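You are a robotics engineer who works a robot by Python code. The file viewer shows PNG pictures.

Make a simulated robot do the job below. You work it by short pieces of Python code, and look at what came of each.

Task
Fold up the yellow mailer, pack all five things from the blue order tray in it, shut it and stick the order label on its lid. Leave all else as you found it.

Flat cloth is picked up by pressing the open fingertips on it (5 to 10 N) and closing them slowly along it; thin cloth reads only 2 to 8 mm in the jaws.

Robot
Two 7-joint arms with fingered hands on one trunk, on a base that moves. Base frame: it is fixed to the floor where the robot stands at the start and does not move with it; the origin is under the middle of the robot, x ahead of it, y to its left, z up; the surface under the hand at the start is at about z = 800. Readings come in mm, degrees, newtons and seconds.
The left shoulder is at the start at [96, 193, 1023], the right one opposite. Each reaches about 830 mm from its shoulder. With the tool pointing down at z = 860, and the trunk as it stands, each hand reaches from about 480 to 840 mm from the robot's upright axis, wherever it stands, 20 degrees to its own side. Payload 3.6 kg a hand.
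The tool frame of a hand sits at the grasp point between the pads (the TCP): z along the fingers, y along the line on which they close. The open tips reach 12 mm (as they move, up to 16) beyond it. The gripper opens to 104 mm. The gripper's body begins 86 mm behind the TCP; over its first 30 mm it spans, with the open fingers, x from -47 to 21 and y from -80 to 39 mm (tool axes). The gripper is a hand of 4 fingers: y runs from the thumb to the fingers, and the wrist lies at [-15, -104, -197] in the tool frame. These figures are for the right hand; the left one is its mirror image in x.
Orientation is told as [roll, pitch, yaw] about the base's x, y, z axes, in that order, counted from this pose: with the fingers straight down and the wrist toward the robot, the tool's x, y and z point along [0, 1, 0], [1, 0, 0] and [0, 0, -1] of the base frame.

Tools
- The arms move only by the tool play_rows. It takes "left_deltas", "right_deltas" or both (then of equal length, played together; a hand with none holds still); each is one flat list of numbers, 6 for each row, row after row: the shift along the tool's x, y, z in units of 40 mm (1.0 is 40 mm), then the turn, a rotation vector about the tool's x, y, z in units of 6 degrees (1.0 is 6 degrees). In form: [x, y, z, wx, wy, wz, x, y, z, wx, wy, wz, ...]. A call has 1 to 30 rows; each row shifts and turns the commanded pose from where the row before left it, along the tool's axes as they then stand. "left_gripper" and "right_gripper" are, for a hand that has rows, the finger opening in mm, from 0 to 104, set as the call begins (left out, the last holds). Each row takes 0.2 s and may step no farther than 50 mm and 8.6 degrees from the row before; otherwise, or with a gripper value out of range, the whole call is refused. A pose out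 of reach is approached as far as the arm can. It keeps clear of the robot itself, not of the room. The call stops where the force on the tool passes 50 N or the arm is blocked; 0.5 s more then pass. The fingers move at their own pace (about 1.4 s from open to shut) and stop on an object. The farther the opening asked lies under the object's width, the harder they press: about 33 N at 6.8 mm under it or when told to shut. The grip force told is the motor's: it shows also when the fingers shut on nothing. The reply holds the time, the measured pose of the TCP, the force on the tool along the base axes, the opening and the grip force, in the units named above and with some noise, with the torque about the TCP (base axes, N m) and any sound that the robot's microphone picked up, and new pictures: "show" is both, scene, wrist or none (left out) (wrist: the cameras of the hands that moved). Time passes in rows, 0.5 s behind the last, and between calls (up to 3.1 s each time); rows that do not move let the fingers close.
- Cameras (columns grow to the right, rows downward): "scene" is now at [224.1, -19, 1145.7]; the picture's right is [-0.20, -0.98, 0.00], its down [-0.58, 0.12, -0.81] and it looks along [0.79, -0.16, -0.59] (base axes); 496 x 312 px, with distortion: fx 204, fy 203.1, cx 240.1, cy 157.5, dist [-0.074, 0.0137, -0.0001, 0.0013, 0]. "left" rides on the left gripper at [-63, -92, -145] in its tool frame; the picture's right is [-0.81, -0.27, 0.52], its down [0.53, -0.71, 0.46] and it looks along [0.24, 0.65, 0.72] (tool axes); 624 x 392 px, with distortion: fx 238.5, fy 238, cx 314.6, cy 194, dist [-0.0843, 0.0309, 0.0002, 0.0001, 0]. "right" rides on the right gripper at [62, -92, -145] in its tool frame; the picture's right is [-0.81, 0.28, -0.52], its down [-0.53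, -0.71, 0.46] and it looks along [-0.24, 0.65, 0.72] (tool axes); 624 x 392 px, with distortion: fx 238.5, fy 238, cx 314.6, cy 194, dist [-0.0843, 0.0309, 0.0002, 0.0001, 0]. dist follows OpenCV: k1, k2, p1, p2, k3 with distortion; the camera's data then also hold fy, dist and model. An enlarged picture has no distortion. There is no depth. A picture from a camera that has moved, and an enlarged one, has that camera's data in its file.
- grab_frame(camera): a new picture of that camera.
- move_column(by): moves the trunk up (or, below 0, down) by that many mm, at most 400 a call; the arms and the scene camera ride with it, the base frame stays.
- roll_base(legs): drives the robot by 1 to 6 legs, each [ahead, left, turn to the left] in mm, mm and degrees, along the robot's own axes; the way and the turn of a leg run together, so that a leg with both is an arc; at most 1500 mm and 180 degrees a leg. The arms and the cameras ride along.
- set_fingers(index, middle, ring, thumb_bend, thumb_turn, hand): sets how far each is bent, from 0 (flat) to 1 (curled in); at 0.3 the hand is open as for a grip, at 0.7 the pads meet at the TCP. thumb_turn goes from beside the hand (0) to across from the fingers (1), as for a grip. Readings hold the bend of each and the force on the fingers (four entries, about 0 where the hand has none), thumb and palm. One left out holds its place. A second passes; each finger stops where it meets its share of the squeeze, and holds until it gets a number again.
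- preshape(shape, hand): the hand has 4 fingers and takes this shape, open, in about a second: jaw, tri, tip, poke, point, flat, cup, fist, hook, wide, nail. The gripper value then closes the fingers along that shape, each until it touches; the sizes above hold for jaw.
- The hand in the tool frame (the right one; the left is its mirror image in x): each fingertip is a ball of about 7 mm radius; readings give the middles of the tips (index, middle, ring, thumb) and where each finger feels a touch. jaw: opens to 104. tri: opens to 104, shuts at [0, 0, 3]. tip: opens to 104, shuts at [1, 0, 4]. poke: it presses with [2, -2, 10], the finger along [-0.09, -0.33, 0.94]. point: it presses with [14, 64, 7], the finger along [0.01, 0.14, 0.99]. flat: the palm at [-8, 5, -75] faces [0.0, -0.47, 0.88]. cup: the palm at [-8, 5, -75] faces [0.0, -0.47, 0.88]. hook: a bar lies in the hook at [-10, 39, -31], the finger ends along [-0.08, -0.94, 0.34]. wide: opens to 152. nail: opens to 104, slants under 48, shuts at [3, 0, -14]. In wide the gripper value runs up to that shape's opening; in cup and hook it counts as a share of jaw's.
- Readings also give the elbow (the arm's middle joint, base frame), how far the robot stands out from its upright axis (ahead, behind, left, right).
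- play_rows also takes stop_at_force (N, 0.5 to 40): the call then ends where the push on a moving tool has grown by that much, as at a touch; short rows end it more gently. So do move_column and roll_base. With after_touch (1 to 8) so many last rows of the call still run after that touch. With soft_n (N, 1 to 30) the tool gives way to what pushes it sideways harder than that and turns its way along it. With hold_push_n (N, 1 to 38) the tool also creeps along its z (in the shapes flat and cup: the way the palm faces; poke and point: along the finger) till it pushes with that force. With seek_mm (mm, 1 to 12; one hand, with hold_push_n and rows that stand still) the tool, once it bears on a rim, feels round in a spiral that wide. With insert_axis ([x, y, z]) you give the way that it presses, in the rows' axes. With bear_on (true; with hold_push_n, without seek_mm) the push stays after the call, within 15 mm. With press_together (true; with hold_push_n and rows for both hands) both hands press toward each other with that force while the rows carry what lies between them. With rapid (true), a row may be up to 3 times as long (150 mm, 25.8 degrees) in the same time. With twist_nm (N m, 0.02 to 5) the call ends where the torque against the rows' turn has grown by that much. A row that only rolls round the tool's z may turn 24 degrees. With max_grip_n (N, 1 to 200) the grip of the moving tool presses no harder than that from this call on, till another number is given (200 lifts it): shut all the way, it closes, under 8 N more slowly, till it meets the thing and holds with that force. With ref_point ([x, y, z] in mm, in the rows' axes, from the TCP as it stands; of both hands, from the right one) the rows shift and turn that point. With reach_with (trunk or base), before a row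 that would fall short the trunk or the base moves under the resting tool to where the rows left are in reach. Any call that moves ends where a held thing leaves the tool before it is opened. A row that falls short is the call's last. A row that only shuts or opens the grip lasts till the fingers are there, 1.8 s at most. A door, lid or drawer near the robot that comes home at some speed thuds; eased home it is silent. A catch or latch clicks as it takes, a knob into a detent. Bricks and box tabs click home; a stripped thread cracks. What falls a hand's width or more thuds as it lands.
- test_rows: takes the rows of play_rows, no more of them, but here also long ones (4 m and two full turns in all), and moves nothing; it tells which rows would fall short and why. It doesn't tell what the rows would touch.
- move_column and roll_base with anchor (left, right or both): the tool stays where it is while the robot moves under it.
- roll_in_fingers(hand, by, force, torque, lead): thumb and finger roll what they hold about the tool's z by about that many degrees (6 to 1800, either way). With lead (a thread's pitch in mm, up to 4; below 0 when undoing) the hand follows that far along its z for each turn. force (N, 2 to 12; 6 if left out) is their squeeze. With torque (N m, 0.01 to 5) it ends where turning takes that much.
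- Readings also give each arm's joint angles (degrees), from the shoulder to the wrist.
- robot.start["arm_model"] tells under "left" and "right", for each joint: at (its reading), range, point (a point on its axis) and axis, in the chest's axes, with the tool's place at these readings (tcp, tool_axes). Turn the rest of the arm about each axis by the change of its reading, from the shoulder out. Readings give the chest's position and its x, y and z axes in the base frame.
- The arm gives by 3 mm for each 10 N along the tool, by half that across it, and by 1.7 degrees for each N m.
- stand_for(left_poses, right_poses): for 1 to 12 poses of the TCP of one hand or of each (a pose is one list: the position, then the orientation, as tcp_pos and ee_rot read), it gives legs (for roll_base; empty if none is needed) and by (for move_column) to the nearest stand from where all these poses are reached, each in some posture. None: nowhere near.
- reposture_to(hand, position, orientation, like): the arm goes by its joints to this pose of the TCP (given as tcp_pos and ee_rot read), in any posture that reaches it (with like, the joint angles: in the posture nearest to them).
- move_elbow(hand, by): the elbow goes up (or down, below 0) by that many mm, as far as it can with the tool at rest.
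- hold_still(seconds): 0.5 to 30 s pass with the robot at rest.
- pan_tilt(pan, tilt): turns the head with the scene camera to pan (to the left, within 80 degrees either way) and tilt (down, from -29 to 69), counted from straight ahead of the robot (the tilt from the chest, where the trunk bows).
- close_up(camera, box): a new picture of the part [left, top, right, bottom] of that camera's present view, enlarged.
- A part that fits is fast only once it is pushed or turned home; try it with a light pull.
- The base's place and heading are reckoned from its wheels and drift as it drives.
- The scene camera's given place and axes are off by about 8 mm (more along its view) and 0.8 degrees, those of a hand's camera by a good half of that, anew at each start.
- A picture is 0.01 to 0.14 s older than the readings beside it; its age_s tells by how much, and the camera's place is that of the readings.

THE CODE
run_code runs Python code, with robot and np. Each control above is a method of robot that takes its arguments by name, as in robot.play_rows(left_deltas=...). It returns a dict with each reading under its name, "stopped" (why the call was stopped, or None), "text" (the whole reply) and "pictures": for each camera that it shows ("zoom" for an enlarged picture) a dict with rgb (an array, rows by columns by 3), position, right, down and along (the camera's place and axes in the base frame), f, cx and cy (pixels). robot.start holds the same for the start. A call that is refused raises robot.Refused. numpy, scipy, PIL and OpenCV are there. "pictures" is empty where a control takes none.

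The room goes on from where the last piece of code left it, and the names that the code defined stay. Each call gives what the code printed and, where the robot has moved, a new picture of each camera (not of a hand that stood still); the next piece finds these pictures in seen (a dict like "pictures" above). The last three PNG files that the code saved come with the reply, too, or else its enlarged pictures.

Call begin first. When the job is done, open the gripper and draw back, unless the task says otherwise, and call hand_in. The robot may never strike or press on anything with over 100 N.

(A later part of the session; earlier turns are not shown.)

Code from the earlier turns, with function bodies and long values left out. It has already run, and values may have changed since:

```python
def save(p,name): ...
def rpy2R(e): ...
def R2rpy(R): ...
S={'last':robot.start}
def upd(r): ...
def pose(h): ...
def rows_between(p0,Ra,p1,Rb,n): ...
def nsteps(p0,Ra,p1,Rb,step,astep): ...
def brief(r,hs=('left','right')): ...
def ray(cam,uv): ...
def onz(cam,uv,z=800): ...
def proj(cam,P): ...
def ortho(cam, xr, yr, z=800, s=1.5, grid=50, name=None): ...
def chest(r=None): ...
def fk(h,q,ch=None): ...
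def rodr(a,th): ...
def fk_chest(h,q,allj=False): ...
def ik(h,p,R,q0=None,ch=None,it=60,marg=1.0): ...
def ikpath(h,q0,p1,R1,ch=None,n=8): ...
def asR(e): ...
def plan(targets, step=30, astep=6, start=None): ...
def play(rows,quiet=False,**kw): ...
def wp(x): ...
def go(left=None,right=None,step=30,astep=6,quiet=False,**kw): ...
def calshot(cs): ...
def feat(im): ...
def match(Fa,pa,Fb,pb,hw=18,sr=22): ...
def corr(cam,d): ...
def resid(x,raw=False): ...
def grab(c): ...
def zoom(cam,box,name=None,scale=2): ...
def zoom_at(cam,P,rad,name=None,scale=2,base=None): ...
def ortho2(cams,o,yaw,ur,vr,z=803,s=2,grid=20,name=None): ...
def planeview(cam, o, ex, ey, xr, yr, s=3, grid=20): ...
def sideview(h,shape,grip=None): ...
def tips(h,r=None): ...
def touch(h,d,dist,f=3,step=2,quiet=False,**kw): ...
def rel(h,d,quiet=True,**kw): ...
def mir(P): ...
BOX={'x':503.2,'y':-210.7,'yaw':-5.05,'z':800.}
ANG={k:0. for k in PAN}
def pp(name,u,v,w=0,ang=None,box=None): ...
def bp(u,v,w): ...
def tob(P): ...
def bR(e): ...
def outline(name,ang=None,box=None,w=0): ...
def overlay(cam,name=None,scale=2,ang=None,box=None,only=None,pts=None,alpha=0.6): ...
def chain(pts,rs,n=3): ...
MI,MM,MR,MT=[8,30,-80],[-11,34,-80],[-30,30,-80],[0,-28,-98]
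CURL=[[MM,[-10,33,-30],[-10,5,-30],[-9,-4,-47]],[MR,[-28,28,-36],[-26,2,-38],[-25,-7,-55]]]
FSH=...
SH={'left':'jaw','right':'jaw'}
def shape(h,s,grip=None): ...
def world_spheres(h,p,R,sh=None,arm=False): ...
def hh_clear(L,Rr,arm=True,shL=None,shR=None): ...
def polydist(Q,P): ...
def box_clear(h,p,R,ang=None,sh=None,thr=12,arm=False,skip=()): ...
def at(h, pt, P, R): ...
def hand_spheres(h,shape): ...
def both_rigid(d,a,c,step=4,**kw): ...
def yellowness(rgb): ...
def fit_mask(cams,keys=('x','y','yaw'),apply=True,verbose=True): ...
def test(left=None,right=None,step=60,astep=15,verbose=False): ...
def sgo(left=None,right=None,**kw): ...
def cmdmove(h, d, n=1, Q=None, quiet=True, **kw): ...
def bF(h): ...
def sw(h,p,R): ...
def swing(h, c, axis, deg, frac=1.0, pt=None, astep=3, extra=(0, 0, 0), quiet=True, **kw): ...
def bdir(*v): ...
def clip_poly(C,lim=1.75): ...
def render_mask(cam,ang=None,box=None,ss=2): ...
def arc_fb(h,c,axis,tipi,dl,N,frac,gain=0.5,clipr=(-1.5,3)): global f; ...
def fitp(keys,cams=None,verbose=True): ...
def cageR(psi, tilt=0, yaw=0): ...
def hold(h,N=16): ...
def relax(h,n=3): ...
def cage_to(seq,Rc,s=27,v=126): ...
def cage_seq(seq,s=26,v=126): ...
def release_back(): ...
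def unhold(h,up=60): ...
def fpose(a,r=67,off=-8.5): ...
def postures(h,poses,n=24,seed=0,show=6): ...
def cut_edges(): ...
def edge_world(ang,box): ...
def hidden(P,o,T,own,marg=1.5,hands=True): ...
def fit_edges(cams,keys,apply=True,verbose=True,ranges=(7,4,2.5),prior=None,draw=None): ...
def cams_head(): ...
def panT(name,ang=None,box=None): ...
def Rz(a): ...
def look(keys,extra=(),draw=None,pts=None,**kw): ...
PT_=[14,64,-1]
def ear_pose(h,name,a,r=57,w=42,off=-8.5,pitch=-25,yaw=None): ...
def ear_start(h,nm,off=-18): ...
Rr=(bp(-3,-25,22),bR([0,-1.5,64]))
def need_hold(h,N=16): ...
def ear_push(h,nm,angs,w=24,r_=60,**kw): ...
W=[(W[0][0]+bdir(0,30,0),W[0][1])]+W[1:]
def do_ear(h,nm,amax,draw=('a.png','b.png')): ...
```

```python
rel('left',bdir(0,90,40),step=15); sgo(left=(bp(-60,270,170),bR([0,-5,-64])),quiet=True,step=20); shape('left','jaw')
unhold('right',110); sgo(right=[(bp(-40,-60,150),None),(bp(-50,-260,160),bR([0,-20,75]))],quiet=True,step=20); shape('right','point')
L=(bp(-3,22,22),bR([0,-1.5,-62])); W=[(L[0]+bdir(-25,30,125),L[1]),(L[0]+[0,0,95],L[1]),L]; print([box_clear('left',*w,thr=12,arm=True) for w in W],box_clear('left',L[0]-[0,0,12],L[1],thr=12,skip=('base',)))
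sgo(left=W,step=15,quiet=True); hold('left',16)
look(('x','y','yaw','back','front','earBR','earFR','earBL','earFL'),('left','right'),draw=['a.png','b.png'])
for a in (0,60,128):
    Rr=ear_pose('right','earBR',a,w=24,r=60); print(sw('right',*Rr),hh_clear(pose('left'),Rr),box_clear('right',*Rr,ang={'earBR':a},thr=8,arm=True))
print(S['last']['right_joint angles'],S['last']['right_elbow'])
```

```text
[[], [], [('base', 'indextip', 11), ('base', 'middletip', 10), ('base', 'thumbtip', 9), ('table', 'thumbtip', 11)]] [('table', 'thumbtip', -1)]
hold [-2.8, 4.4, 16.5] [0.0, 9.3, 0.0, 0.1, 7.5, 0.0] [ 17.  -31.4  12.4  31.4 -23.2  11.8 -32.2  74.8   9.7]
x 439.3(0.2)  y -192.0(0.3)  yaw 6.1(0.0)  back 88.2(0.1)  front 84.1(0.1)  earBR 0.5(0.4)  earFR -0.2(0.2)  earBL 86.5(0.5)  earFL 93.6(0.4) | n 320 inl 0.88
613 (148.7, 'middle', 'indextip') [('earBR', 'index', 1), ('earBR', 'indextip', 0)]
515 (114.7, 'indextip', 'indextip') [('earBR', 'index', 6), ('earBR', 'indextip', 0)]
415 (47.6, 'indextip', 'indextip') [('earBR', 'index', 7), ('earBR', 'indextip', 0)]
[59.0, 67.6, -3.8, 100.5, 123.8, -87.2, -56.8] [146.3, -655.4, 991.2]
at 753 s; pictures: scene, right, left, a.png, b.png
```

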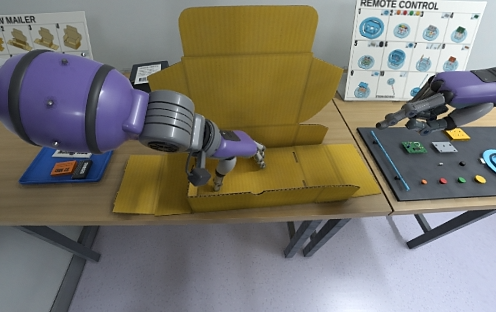

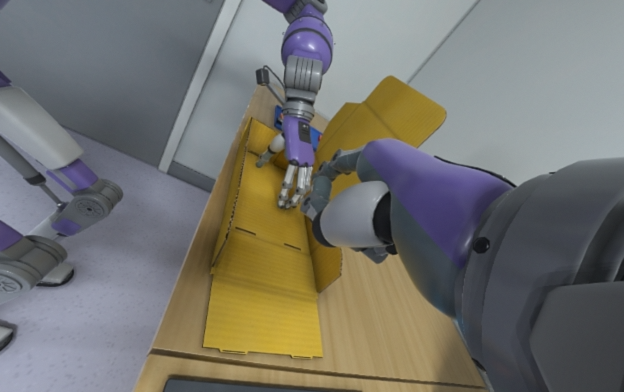

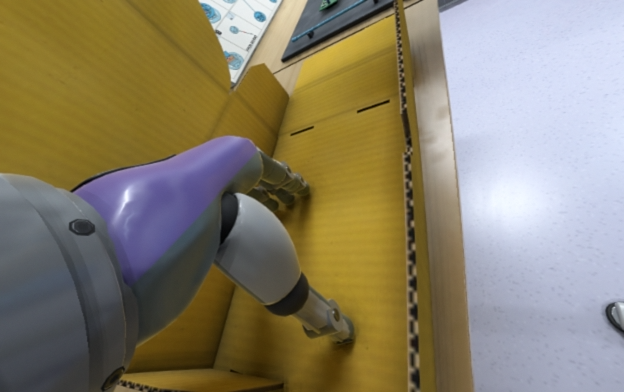

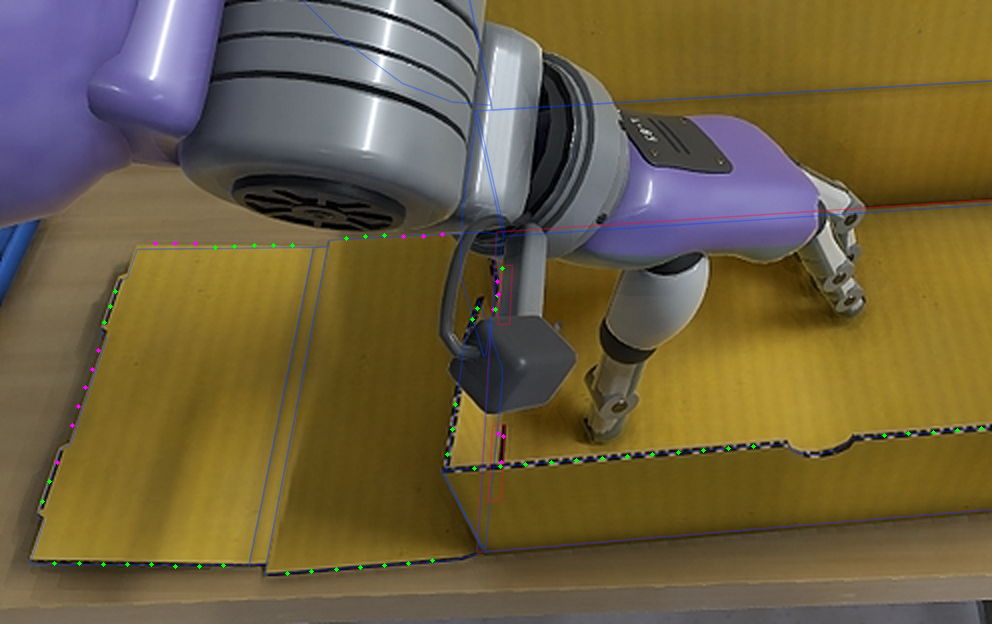

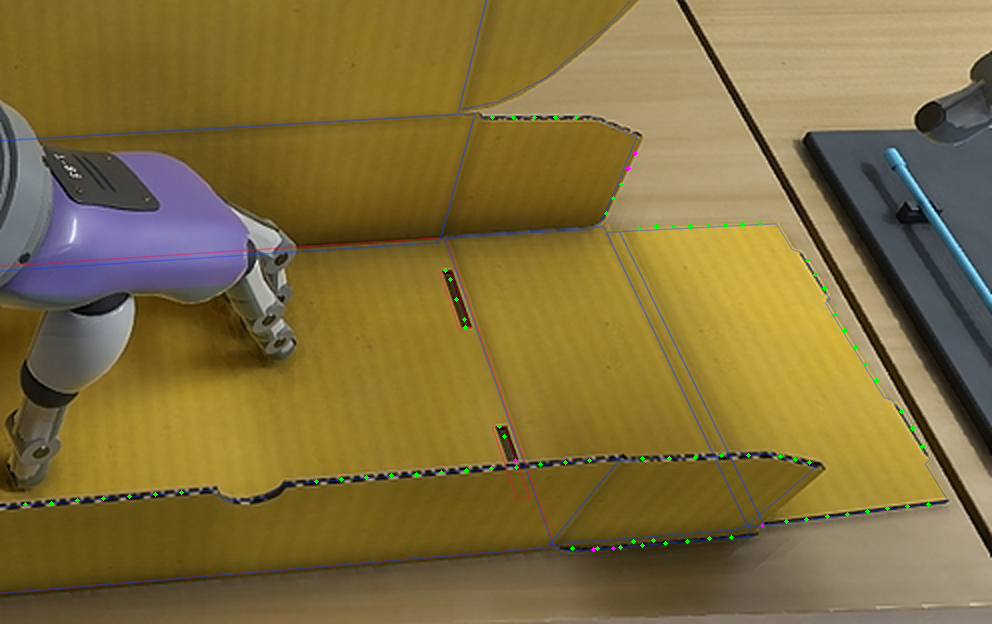

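```python
ANG['earBL']=95
r=upd(robot.roll_base(legs=[[50,-15,0]],anchor='left')); print(r['robot x, y, heading'])
r=upd(robot.play_rows(left_deltas=[0]*42,hold_push_n=16,bear_on=True)); print(r['left_force'],r['left_finger forces'])
look(('x','y','yaw','back','front'),('left','right'))
W=ear_start('right','earBR'); print([(sw('right',*w),box_clear('right',*w,thr=8)) for w in W])
sgo(right=W,step=15,quiet=True); print(S['last']['right_elbow'])
do_ear('right','earBR',127)
```

```text
[25.1, -186.9, 0.7]
[-2.4, 3.6, 16.4] [0.1, 10.1, 0.1, 0.0, 6.4, 0.0]
x 438.9(0.2)  y -192.5(0.2)  yaw 6.1(0.0)  back 88.4(0.1)  front 84.0(0.1) | n 265 inl 0.89
[(584, []), (590, []), (568, [])]
[336.7, -545.7, 938.8]
earBR 22 None [ 1.1 -0.2 -0.6] [1.2, 0.0, 0.0, 0.0, 0.0, 0.0] hold [-0.76, 1.28, 14.75]
x 438.9(0.2)  y -192.8(0.4)  yaw 6.0(0.1)  earBR 23.1(0.8)  back 89.2(0.4) | n 127 inl 0.78
earBR 90 None [ 0.4 -0.7 -0.2] [0.7, 0.1, 0.1, 0.0, 0.1, 0.0] hold [-0.09, 2.44, 15.96]
x 439.0(0.2)  y -192.6(0.3)  yaw 6.1(0.1)  earBR 89.4(0.3)  back 90.7(0.7) | n 112 inl 0.77
earBR 127 None [-0.7 -0.9 -0.5] [0.9, 0.1, 0.0, 0.0, 0.1, 0.0] hold [0.63, 2.04, 15.58]
x 438.4(0.2)  y -192.2(0.3)  yaw 6.0(0.1)  earBR 127.3(0.2)  back 88.0(0.5) | n 113 inl 0.80
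earBR 72 None [ 0.5  0.3 -0.2] [0.0, 0.1, 0.1, 0.0, 0.1, 0.0] hold [-1.0, 1.98, 16.11]
x 438.1(0.3)  y -192.7(0.3)  yaw 6.1(0.1)  earBR 94.8(0.4)  front 84.2(0.2)  back 88.5(0.8) | n 111 inl 0.81
at 795 s; pictures: scene, right, a.png, b.png
```

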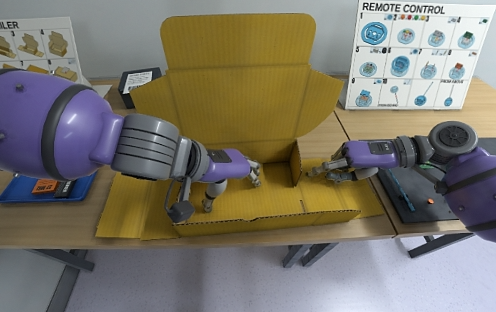

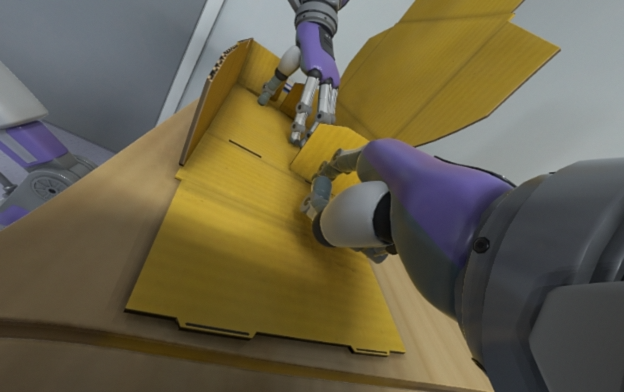

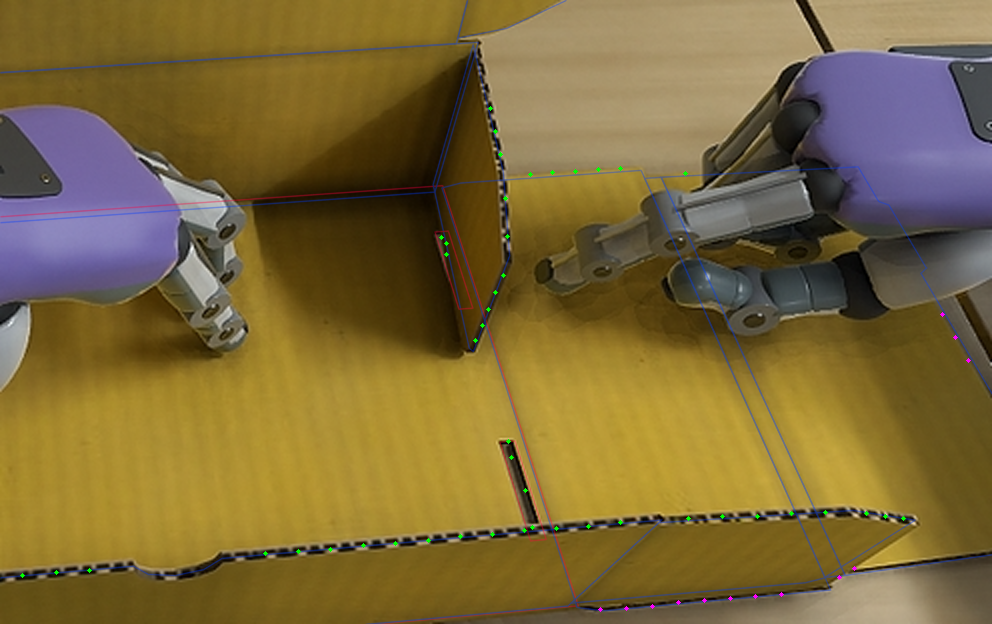

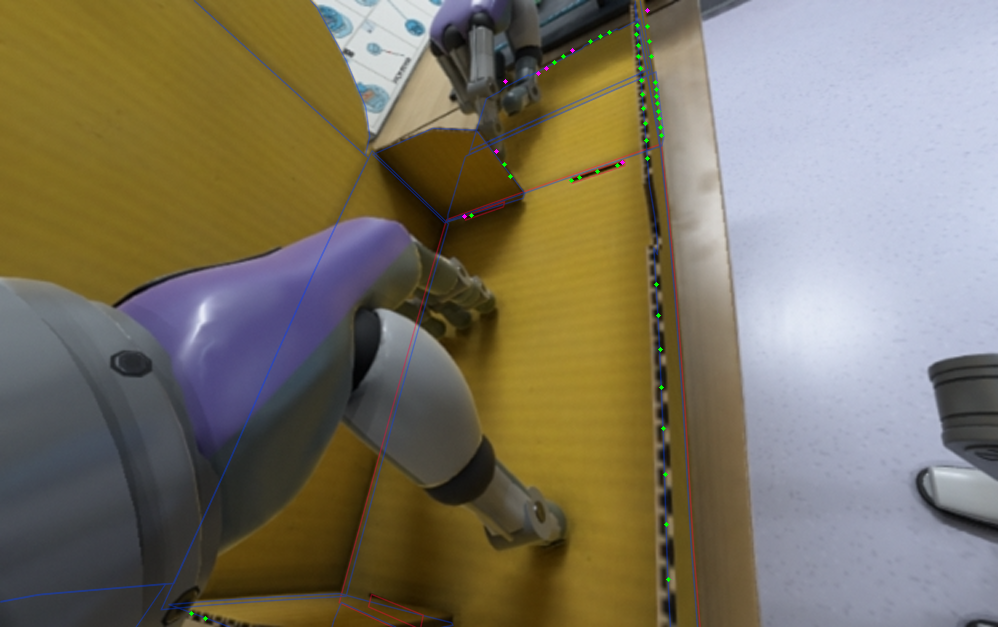

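```python
rel('right',bdir(0,-105,12),step=15)
W=ear_start('right','earFR',off=-20); W=[(W[0][0]+bdir(0,-30,0),W[0][1])]+W[1:]; print([(sw('right',*w),box_clear('right',*w,thr=8)) for w in W])
sgo(right=W,step=15,quiet=True)
do_ear('right','earFR',127)
```

```text
[(423, []), (409, []), (376, [])]
earFR 22 None [-1.1  0.1 -0.3] [1.1, 0.1, 0.1, 0.0, 0.0, 0.0] hold [-0.43, 0.1, 14.97]
x 439.8(0.3)  y -193.6(0.3)  yaw 6.1(0.1)  earFR 21.9(0.2)  front 85.7(0.2) | n 112 inl 0.86
earFR 90 None [-0.3 -0.6 -0.1] [0.6, 0.0, 0.0, 0.0, 0.1, 0.0] hold [-0.24, 0.65, 15.25]
x 440.0(0.3)  y -193.5(0.3)  yaw 6.0(0.1)  earFR 86.0(0.3)  front 86.0(0.2) | n 97 inl 0.97
earFR 127 None [ 0.5 -0.4  0.3] [0.9, 0.1, 0.0, 0.1, 0.0, 0.0] hold [-1.1, 0.33, 15.33]
x 439.8(0.3)  y -193.4(0.3)  yaw 6.0(0.1)  earFR 126.1(0.4)  front 83.9(0.2) | n 83 inl 0.93
earFR 72 None [ 0.1  0.2 -0.3] [0.0, 0.1, 0.1, 0.0, 0.0, 0.1] hold [-1.25, 0.49, 16.67]
x 438.9(0.4)  y -193.4(0.3)  yaw 6.0(0.1)  earFR 94.4(0.3)  front 84.0(0.2)  back 88.7(0.5) | n 95 inl 0.94
at 829 s; pictures: scene, right, a.png, b.png
```

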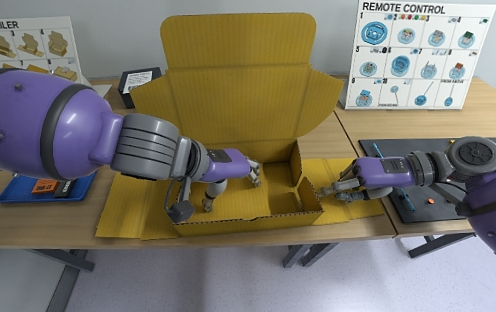

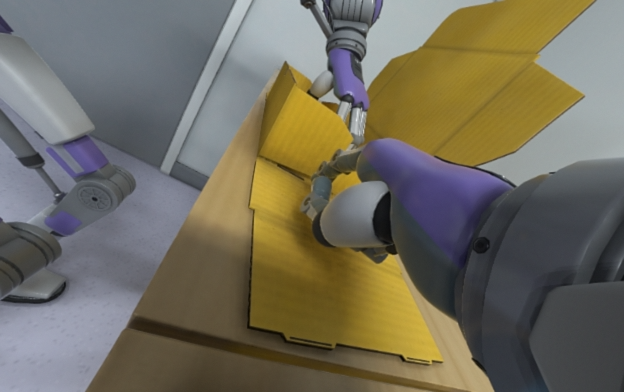

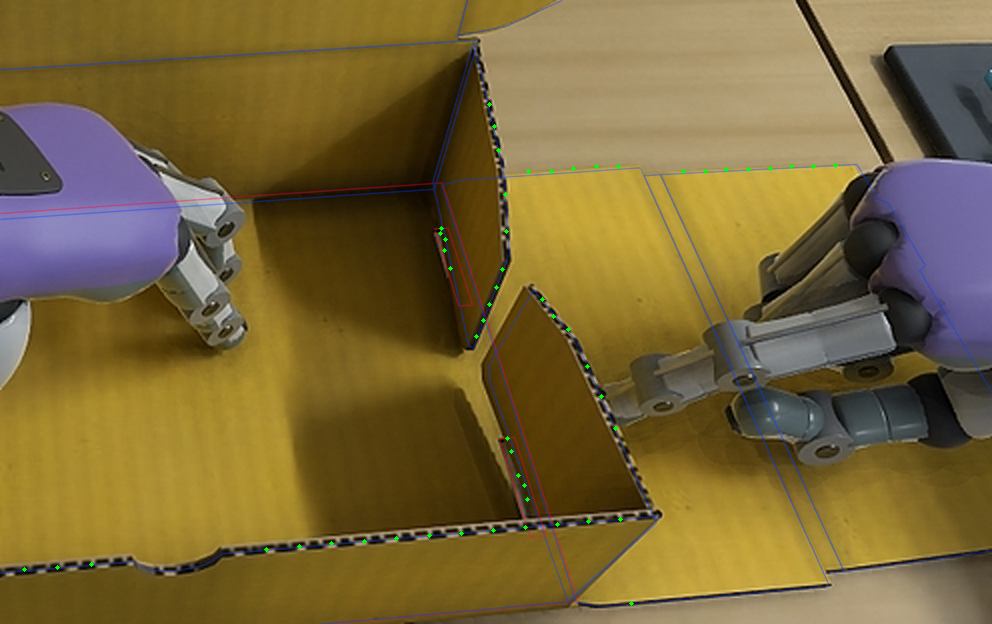

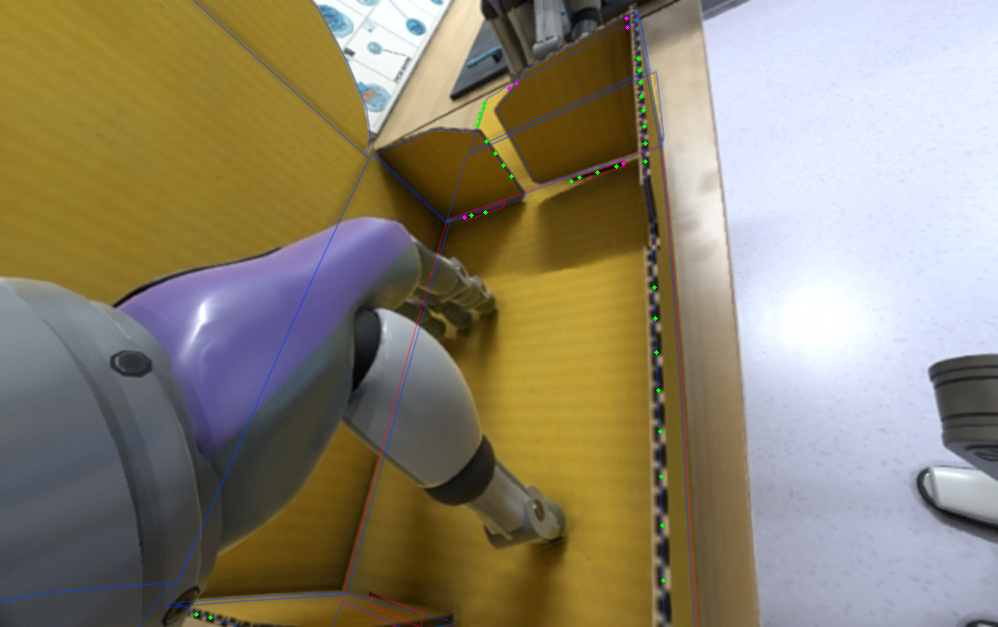

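```python
rel('right',bdir(0,-45,10),step=15)
Rn=bR([0,-25,62])
W=[at('right',PT_,bp(-115,-190,50),Rn),at('right',PT_,bp(-108,-95,62),Rn)]; print([(sw('right',*w),box_clear('right',*w,thr=8),hh_clear(pose('left'),w)) for w in W])
sgo(right=W,step=15,quiet=True); need_hold('left')
for u in (-92,-89,-87,-85,-83):
    sgo(right=at('right',PT_,bp(u,-95,62),Rn),step=2,quiet=True); f=bF('right'); print(u,tob(tips('right'))[0],f,S['last']['right_finger forces'][0])
    if S['last']['right_finger forces'][0]>2.5: break
ANG['front']=91; look(('x','y','yaw','front'),('left',),pts=((bp(0,-110,45),190),))
upd(robot.hold_still(seconds=5))
sgo(right=at('right',PT_,bp(-105,-95,62),Rn),step=1.5,quiet=True); ANG['front']=87
look(('x','y','yaw','front','back','earFR','earBR'),('left',),pts=((bp(0,-110,45),190),),draw=['a.png']);
```

```text
[(324, [], (197.2, 'index', 'indextip')), (253, [], (126.5, 'index', 'indextip'))]
-92 [-93.9 -95.2  61.7] [-0.2  0.1  0. ] 0.2
-89 [-88.7 -94.4  59.4] [-1.  -0.1 -0.5] 0.7
-87 [-88.3 -97.5  59.6] [-0.5  0.4 -0.1] 0.7
-85 [-86.8 -95.1  60.4] [-3.7 -1.1  0.1] 4.0
x 439.3(0.3)  y -193.1(0.3)  yaw 5.9(0.1)  front 90.4(0.2) | n 95 inl 0.89
x 440.7(0.4)  y -192.5(0.4)  yaw 6.4(0.1)  front 88.5(0.2)  back 89.3(0.6)  earFR 92.9(0.4)  earBR 93.5(0.3) | n 111 inl 0.91
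at 856 s; pictures: scene, right, a.png
```

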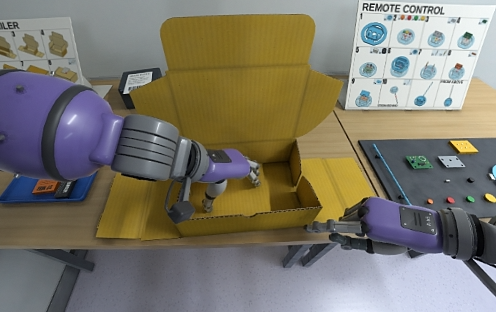

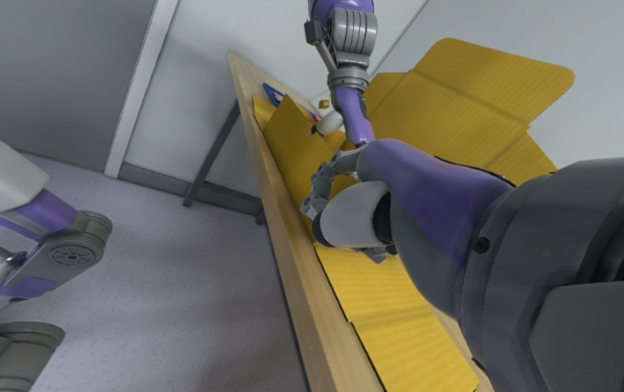

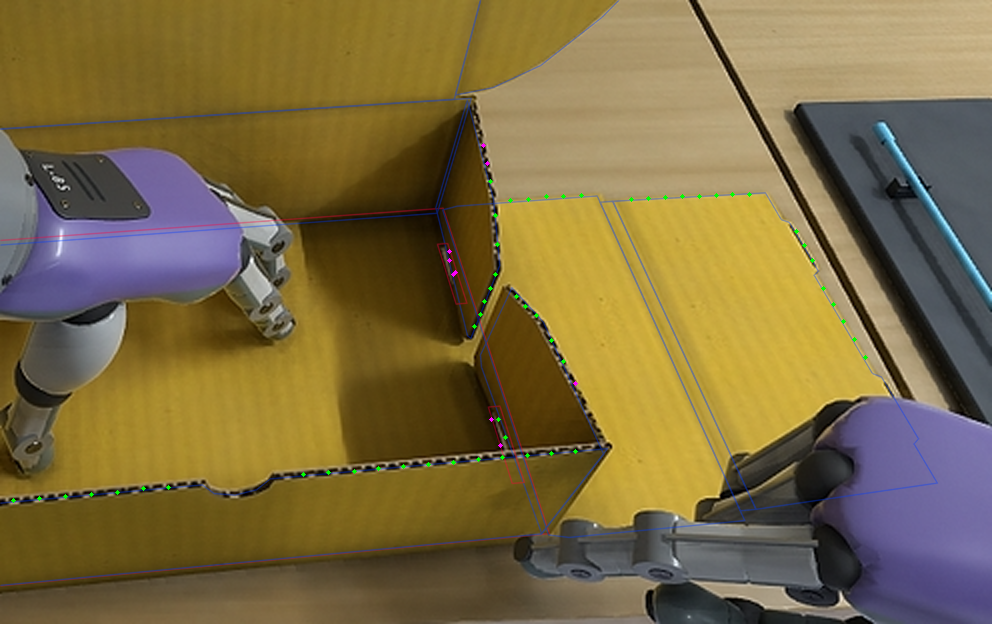

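```python
unhold('left',40)
Rn=bR([0,-25,82])
W=[at('right',PT_,bp(-112,-175,55),Rn),at('right',PT_,bp(-72,-160,40),Rn),at('right',PT_,bp(-71,-136,22),Rn)]; print([(sw('right',*w),box_clear('right',*w,thr=8)) for w in W])
sgo(right=W,step=12,quiet=True)
rel('right',bdir(0,42,0),step=3); print(tob(tips('right'))[0])
rel('right',bdir(0,-50,25),step=10)
BOX['y']+=26; BOX['yaw']-=4; z=zoom_at('scene',bp(0,0,60),400); fit_mask([z])
look(('x','y','yaw','front','back','lid','earFR','earBR'),('left','right'),draw=['a.png','b.png'],ranges=(8,5,3));
```

```text
[(370, []), (391, []), (385, [('front', 'indextip', 8), ('earFR', 'indextip', 6)])]
[-71.6 -95.2  20.8]
{'x': 443.8, 'y': -163.2, 'yaw': 0.3} cost 114
x 443.9(0.3)  y -164.0(0.2)  yaw 0.1(0.1)  front 88.5(0.1)  back 91.2(0.4)  lid -5.1(0.6)  earFR 94.0(0.3)  earBR 94.7(0.3) | n 265 inl 0.84
at 868 s; pictures: scene, right, left, a.png, b.png
```

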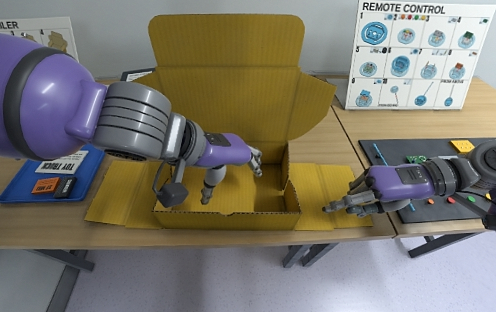

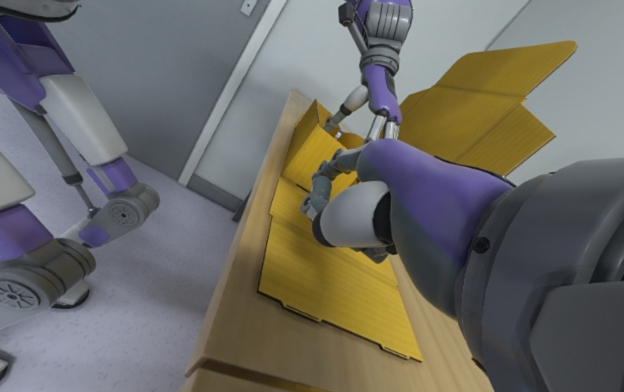

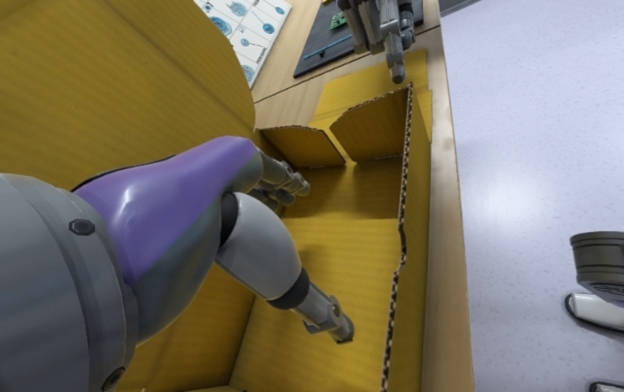

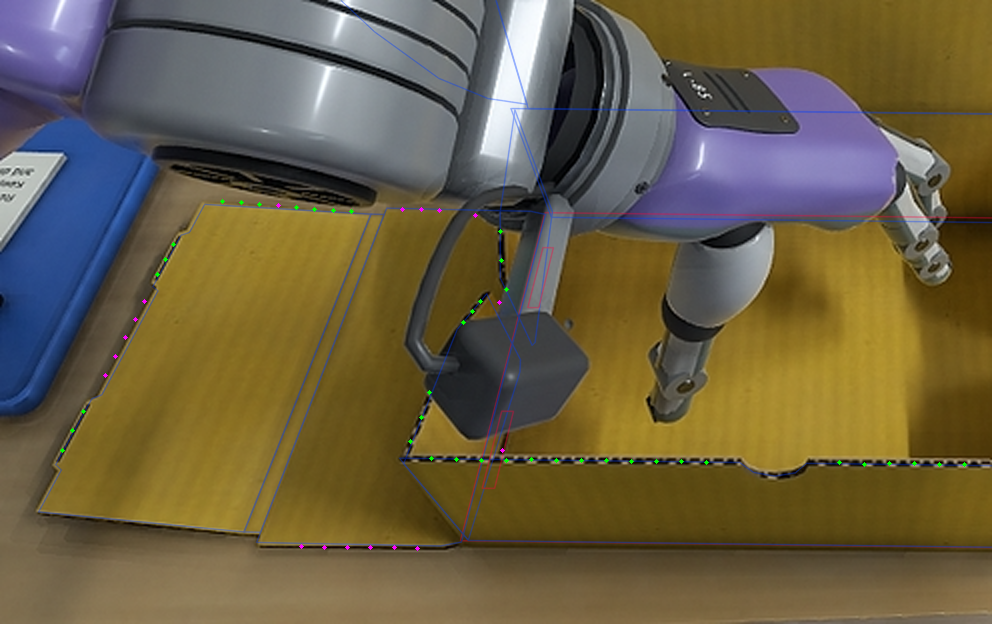

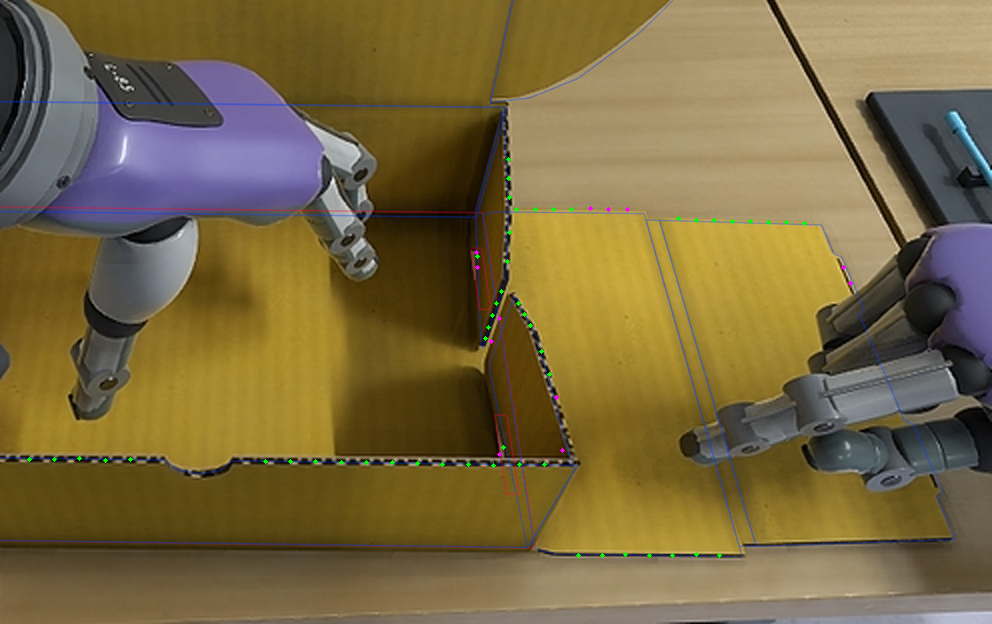

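```python
go(left=(pose('left')[0]+bdir(-10,10,90),None),right=(pose('right')[0]+bdir(0,-20,110),None),quiet=True,step=15)
r=upd(robot.roll_base(legs=[[-50,15,0]])); print(r['robot x, y, heading'])
shape('right','nail',45); upd(robot.set_fingers(hand='right',index=0.95)); r=upd(robot.hold_still(seconds=1)); print(r['right_fingertips'],r['right_bend'])
FSH['nailC']=[[MI,[6,27,-32],[5,2,-33],[4,-6,-50]]]+CURL+[FSH['nail'][3]]; SH['right']='nailC'
TN=np.array(r['right_fingertips'][3])
look(('x','y','yaw','front','back','lid'),('left','right'),ranges=(8,5,3))
L=(bp(-3,42,22),bR([0,-1.5,-40])); W=[(L[0]+bdir(-10,0,95),L[1]),L]; print([(sw('left',*w),box_clear('left',*w,thr=12,arm=True)) for w in W],box_clear('left',L[0]-[0,0,12],L[1],thr=25,skip=('base',),ang={'sideR':90,'stripR':45,'innerR':45}))
sgo(left=W,step=15,quiet=True); hold('left',20)
look(('x','y','yaw','innerR'),('left','right'),draw=[None,'a.png']);
```

```text
[-23.3, -178.0, 0.9]
[[5.0, -11.6, -49.4], [-8.4, -4.0, -47.2], [-25.2, -7.5, -56.0], [1.2, -29.9, -15.2]] [0.95, 0.93, 0.95, 0.4, 1.0]
x 443.1(0.2)  y -163.5(0.2)  yaw 0.4(0.0)  front 88.9(0.1)  back 90.7(0.4)  lid -3.6(0.6) | n 310 inl 0.79
[(303, []), (321, [('base', 'indextip', 11), ('base', 'middletip', 10), ('base', 'thumbtip', 9), ('back', 'ring', 12), ('back', 'ringtip', 11), ('table', 'thumbtip', 11)])] [('front', 'thumbtip', 24), ('back', 'middle', 18), ('back', 'middletip', 20), ('back', 'ring', 12), ('back', 'ringtip', 12), ('lid', 'ring', 23), ('table', 'thumbtip', -1)]
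hold [-5.0, 5.6, 20.3] [0.0, 12.3, 0.0, 0.0, 8.4, 0.1] [ 38.    0.8  12.   49.9  12.4  11.2 -49.8  81.6  10.8]
x 443.2(0.1)  y -163.6(0.3)  yaw 0.4(0.0)  innerR -0.4(0.2) | n 232 inl 0.90
at 884 s; pictures: scene, right, left, a.png
```

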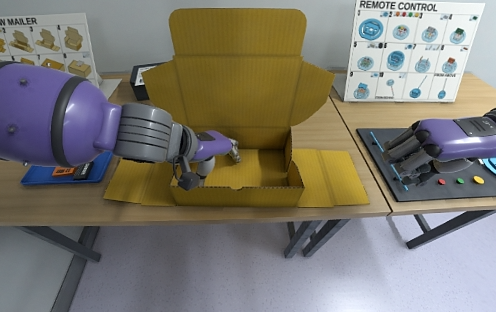

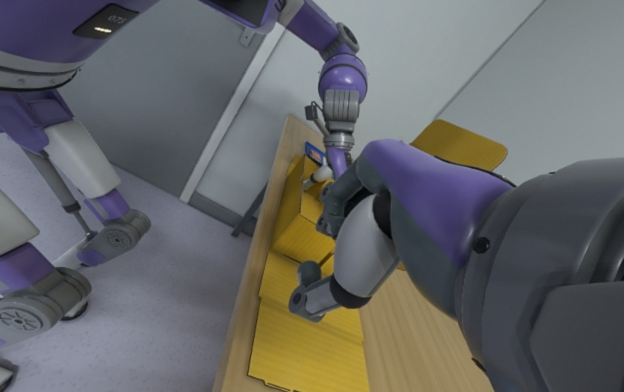

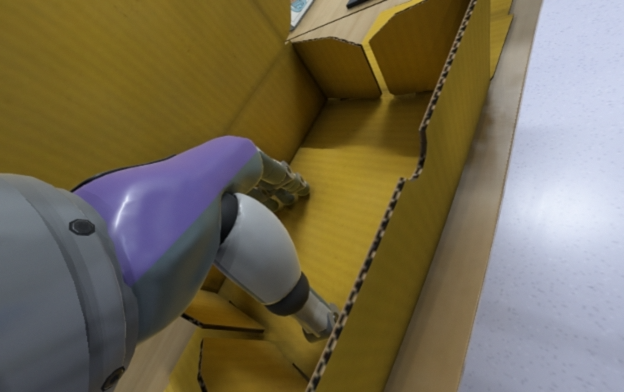

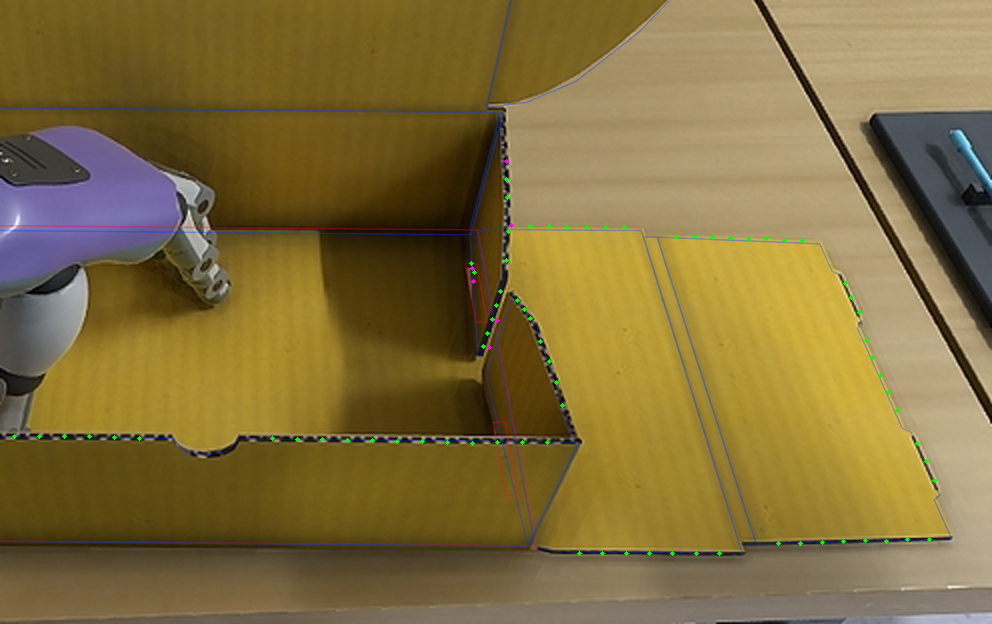

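```python
ANG['innerR']=0
RT=bR([0,3,80]); Rr=at('right',TN,bp(0,-298,16),RT); print(sw('right',*Rr),box_clear('right',*Rr,thr=20))
sgo(right=[(Rr[0]+[0,0,50],RT),Rr],step=15,quiet=True)
touch('right',[0,0,-1],14,f=2,step=1,quiet=True); print(tob(tips('right'))[3]); need_hold('left',20)
cmdmove('right',[0,0,-0.3])
for i in range(9):
    cmdmove('right',bdir(0,2.0 if i<3 else 1.3,0),n=1); f=bF('right'); print(tob(tips('right'))[3],f)
    if -f[1]>4.8: break
zoom_at('scene',tips('right')[3],60,'a.png');
```

```text
430 [('innerR', 'index', 19), ('innerR', 'middle', 16), ('innerR', 'thumbtip', 9), ('table', 'thumbtip', 8)]
[   0.7 -296.3    9.5]
[   3.1 -295.5    9.9] [-0.3 -1.1  2.7]
[   2.3 -293.6    9. ] [-0.2 -0.7  2.9]
[   2.3 -292.     9.7] [ 0.1 -1.5  2.3]
[   2.5 -291.6   10.2] [ 0.1 -2.6  2.8]
[   2.6 -291.2   10.3] [-0.3 -3.3  2.8]
[   0.9 -291.9    8.6] [-0.3 -5.5  3.3]
at 902 s; pictures: scene, right, a.png
```

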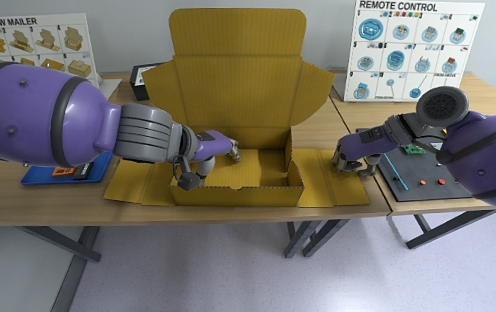

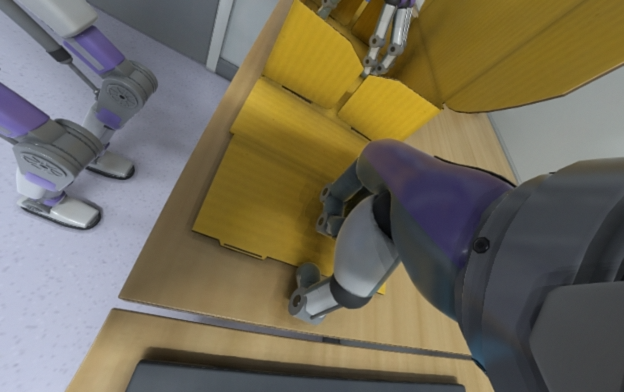

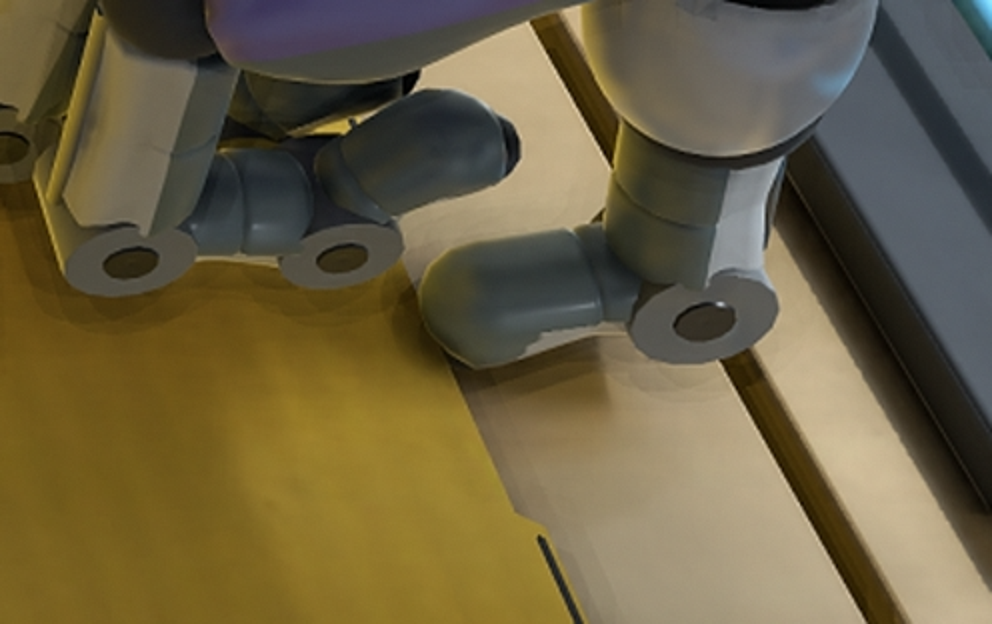

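```python
cmdmove('right',[0,0,1.0]); th=0
cS=bp(0,-206,1); ax=bdir(-1,0,0)
for dth in (10,10,8,7,6,5,5,5):
    t=tips('right')[3]; pt=t+bdir(0,4.5,-7); rad=pt-cS; rad-=ax*(rad@ax); rad/=np.linalg.norm(rad); fr=bdir(*f)@rad
    swing('right',cS,ax,dth,frac=0.3,pt=pt,astep=2.5,extra=rad*np.clip((fr-5.5)*0.4,-1.2,1.5)); th+=dth
    f=bF('right'); print(th,tob(tips('right'))[3],f,round(fr,1))
    if np.linalg.norm(f)<1.2: break
ANG.update(innerR=8,stripR=0,sideR=1)
zoom_at('scene',tips('right')[3],100,'a.png');
```

```text
10 [   1.6 -291.1   22.3] [ 0.1 -5.3  0.2] 5.5
20 [   1.3 -285.4   36.4] [ 0.1 -5.   0.6] 5.3
28 [   2.2 -282.4   47.8] [ 0.  -6.4  1.8] 4.9
35 [   1.4 -275.4   56.9] [ 0.  -5.2  2. ] 6.4
41 [   2.6 -270.5   63.8] [-0.3 -5.1  2.4] 5.3
46 [   2.2 -263.9   68. ] [-0.4 -4.7  2. ] 5.3
51 [   2.  -259.1   72.4] [-0.  -6.   4.9] 4.6
56 [   4.  -252.3   77.9] [ 0.6 -4.2  3.6] 7.5
at 920 s; pictures: scene, right, a.png
```

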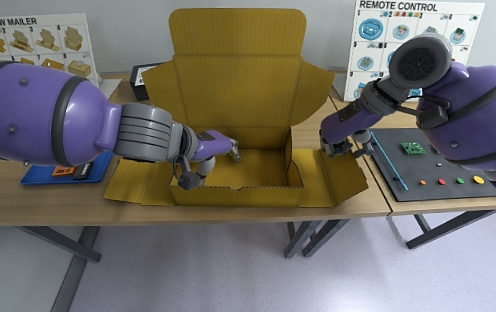

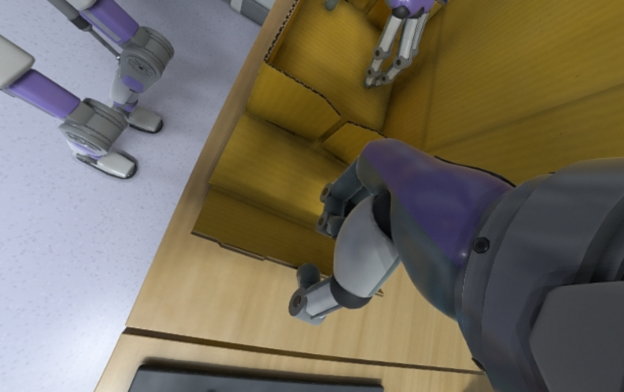

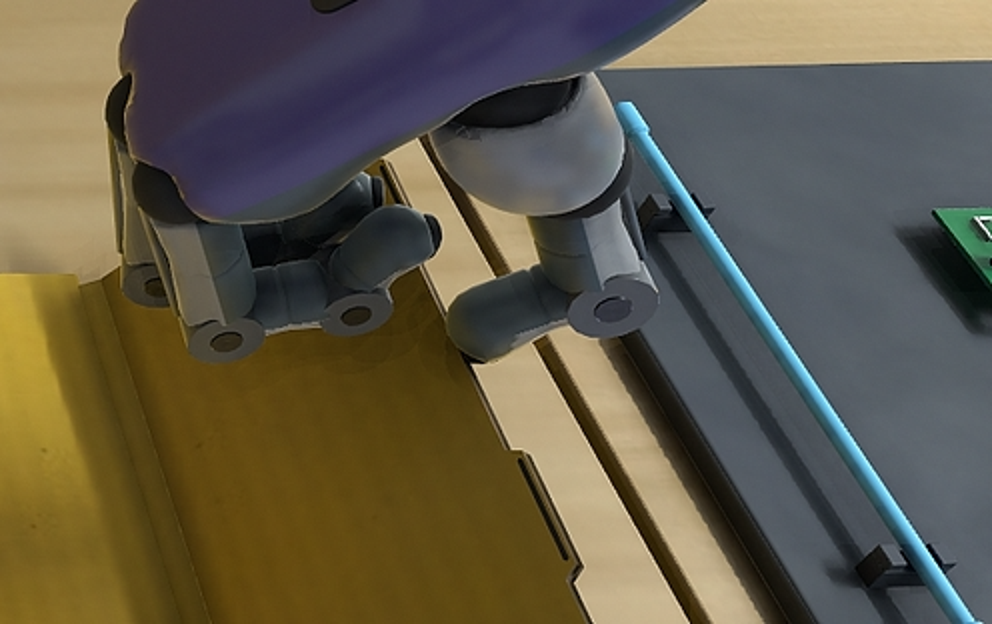

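```python
t=tips('right')[3]; swing('right',cS,ax,-32,frac=0.4,pt=t+bdir(0,3,-7),astep=3,extra=bdir(0,-4,2)); f=bF('right'); print(tob(tips('right'))[3],f)
rel('right',bdir(0,-14,0),step=4)
ANG.update(stripR=10,innerR=10,sideR=0.5)
look(('x','y','yaw','innerR','sideR'),('right',),pts=((bp(0,-200,20),140),),draw=['a.png','b.png'],ranges=(12,7,3),prior={'sideR':2}); print(tob(pp('innerR',0,-287,-1.35)))
```

```text
[   2.  -285.    44.5] [ 0.4  0.2 -0. ]
x 443.9(0.4)  y -164.1(0.3)  yaw 0.2(0.1)  innerR 20.1(0.8)  sideR 0.2(0.3) | n 103 inl 0.91
[   0.  -276.6   40. ]
at 927 s; pictures: scene, right, a.png, b.png
```

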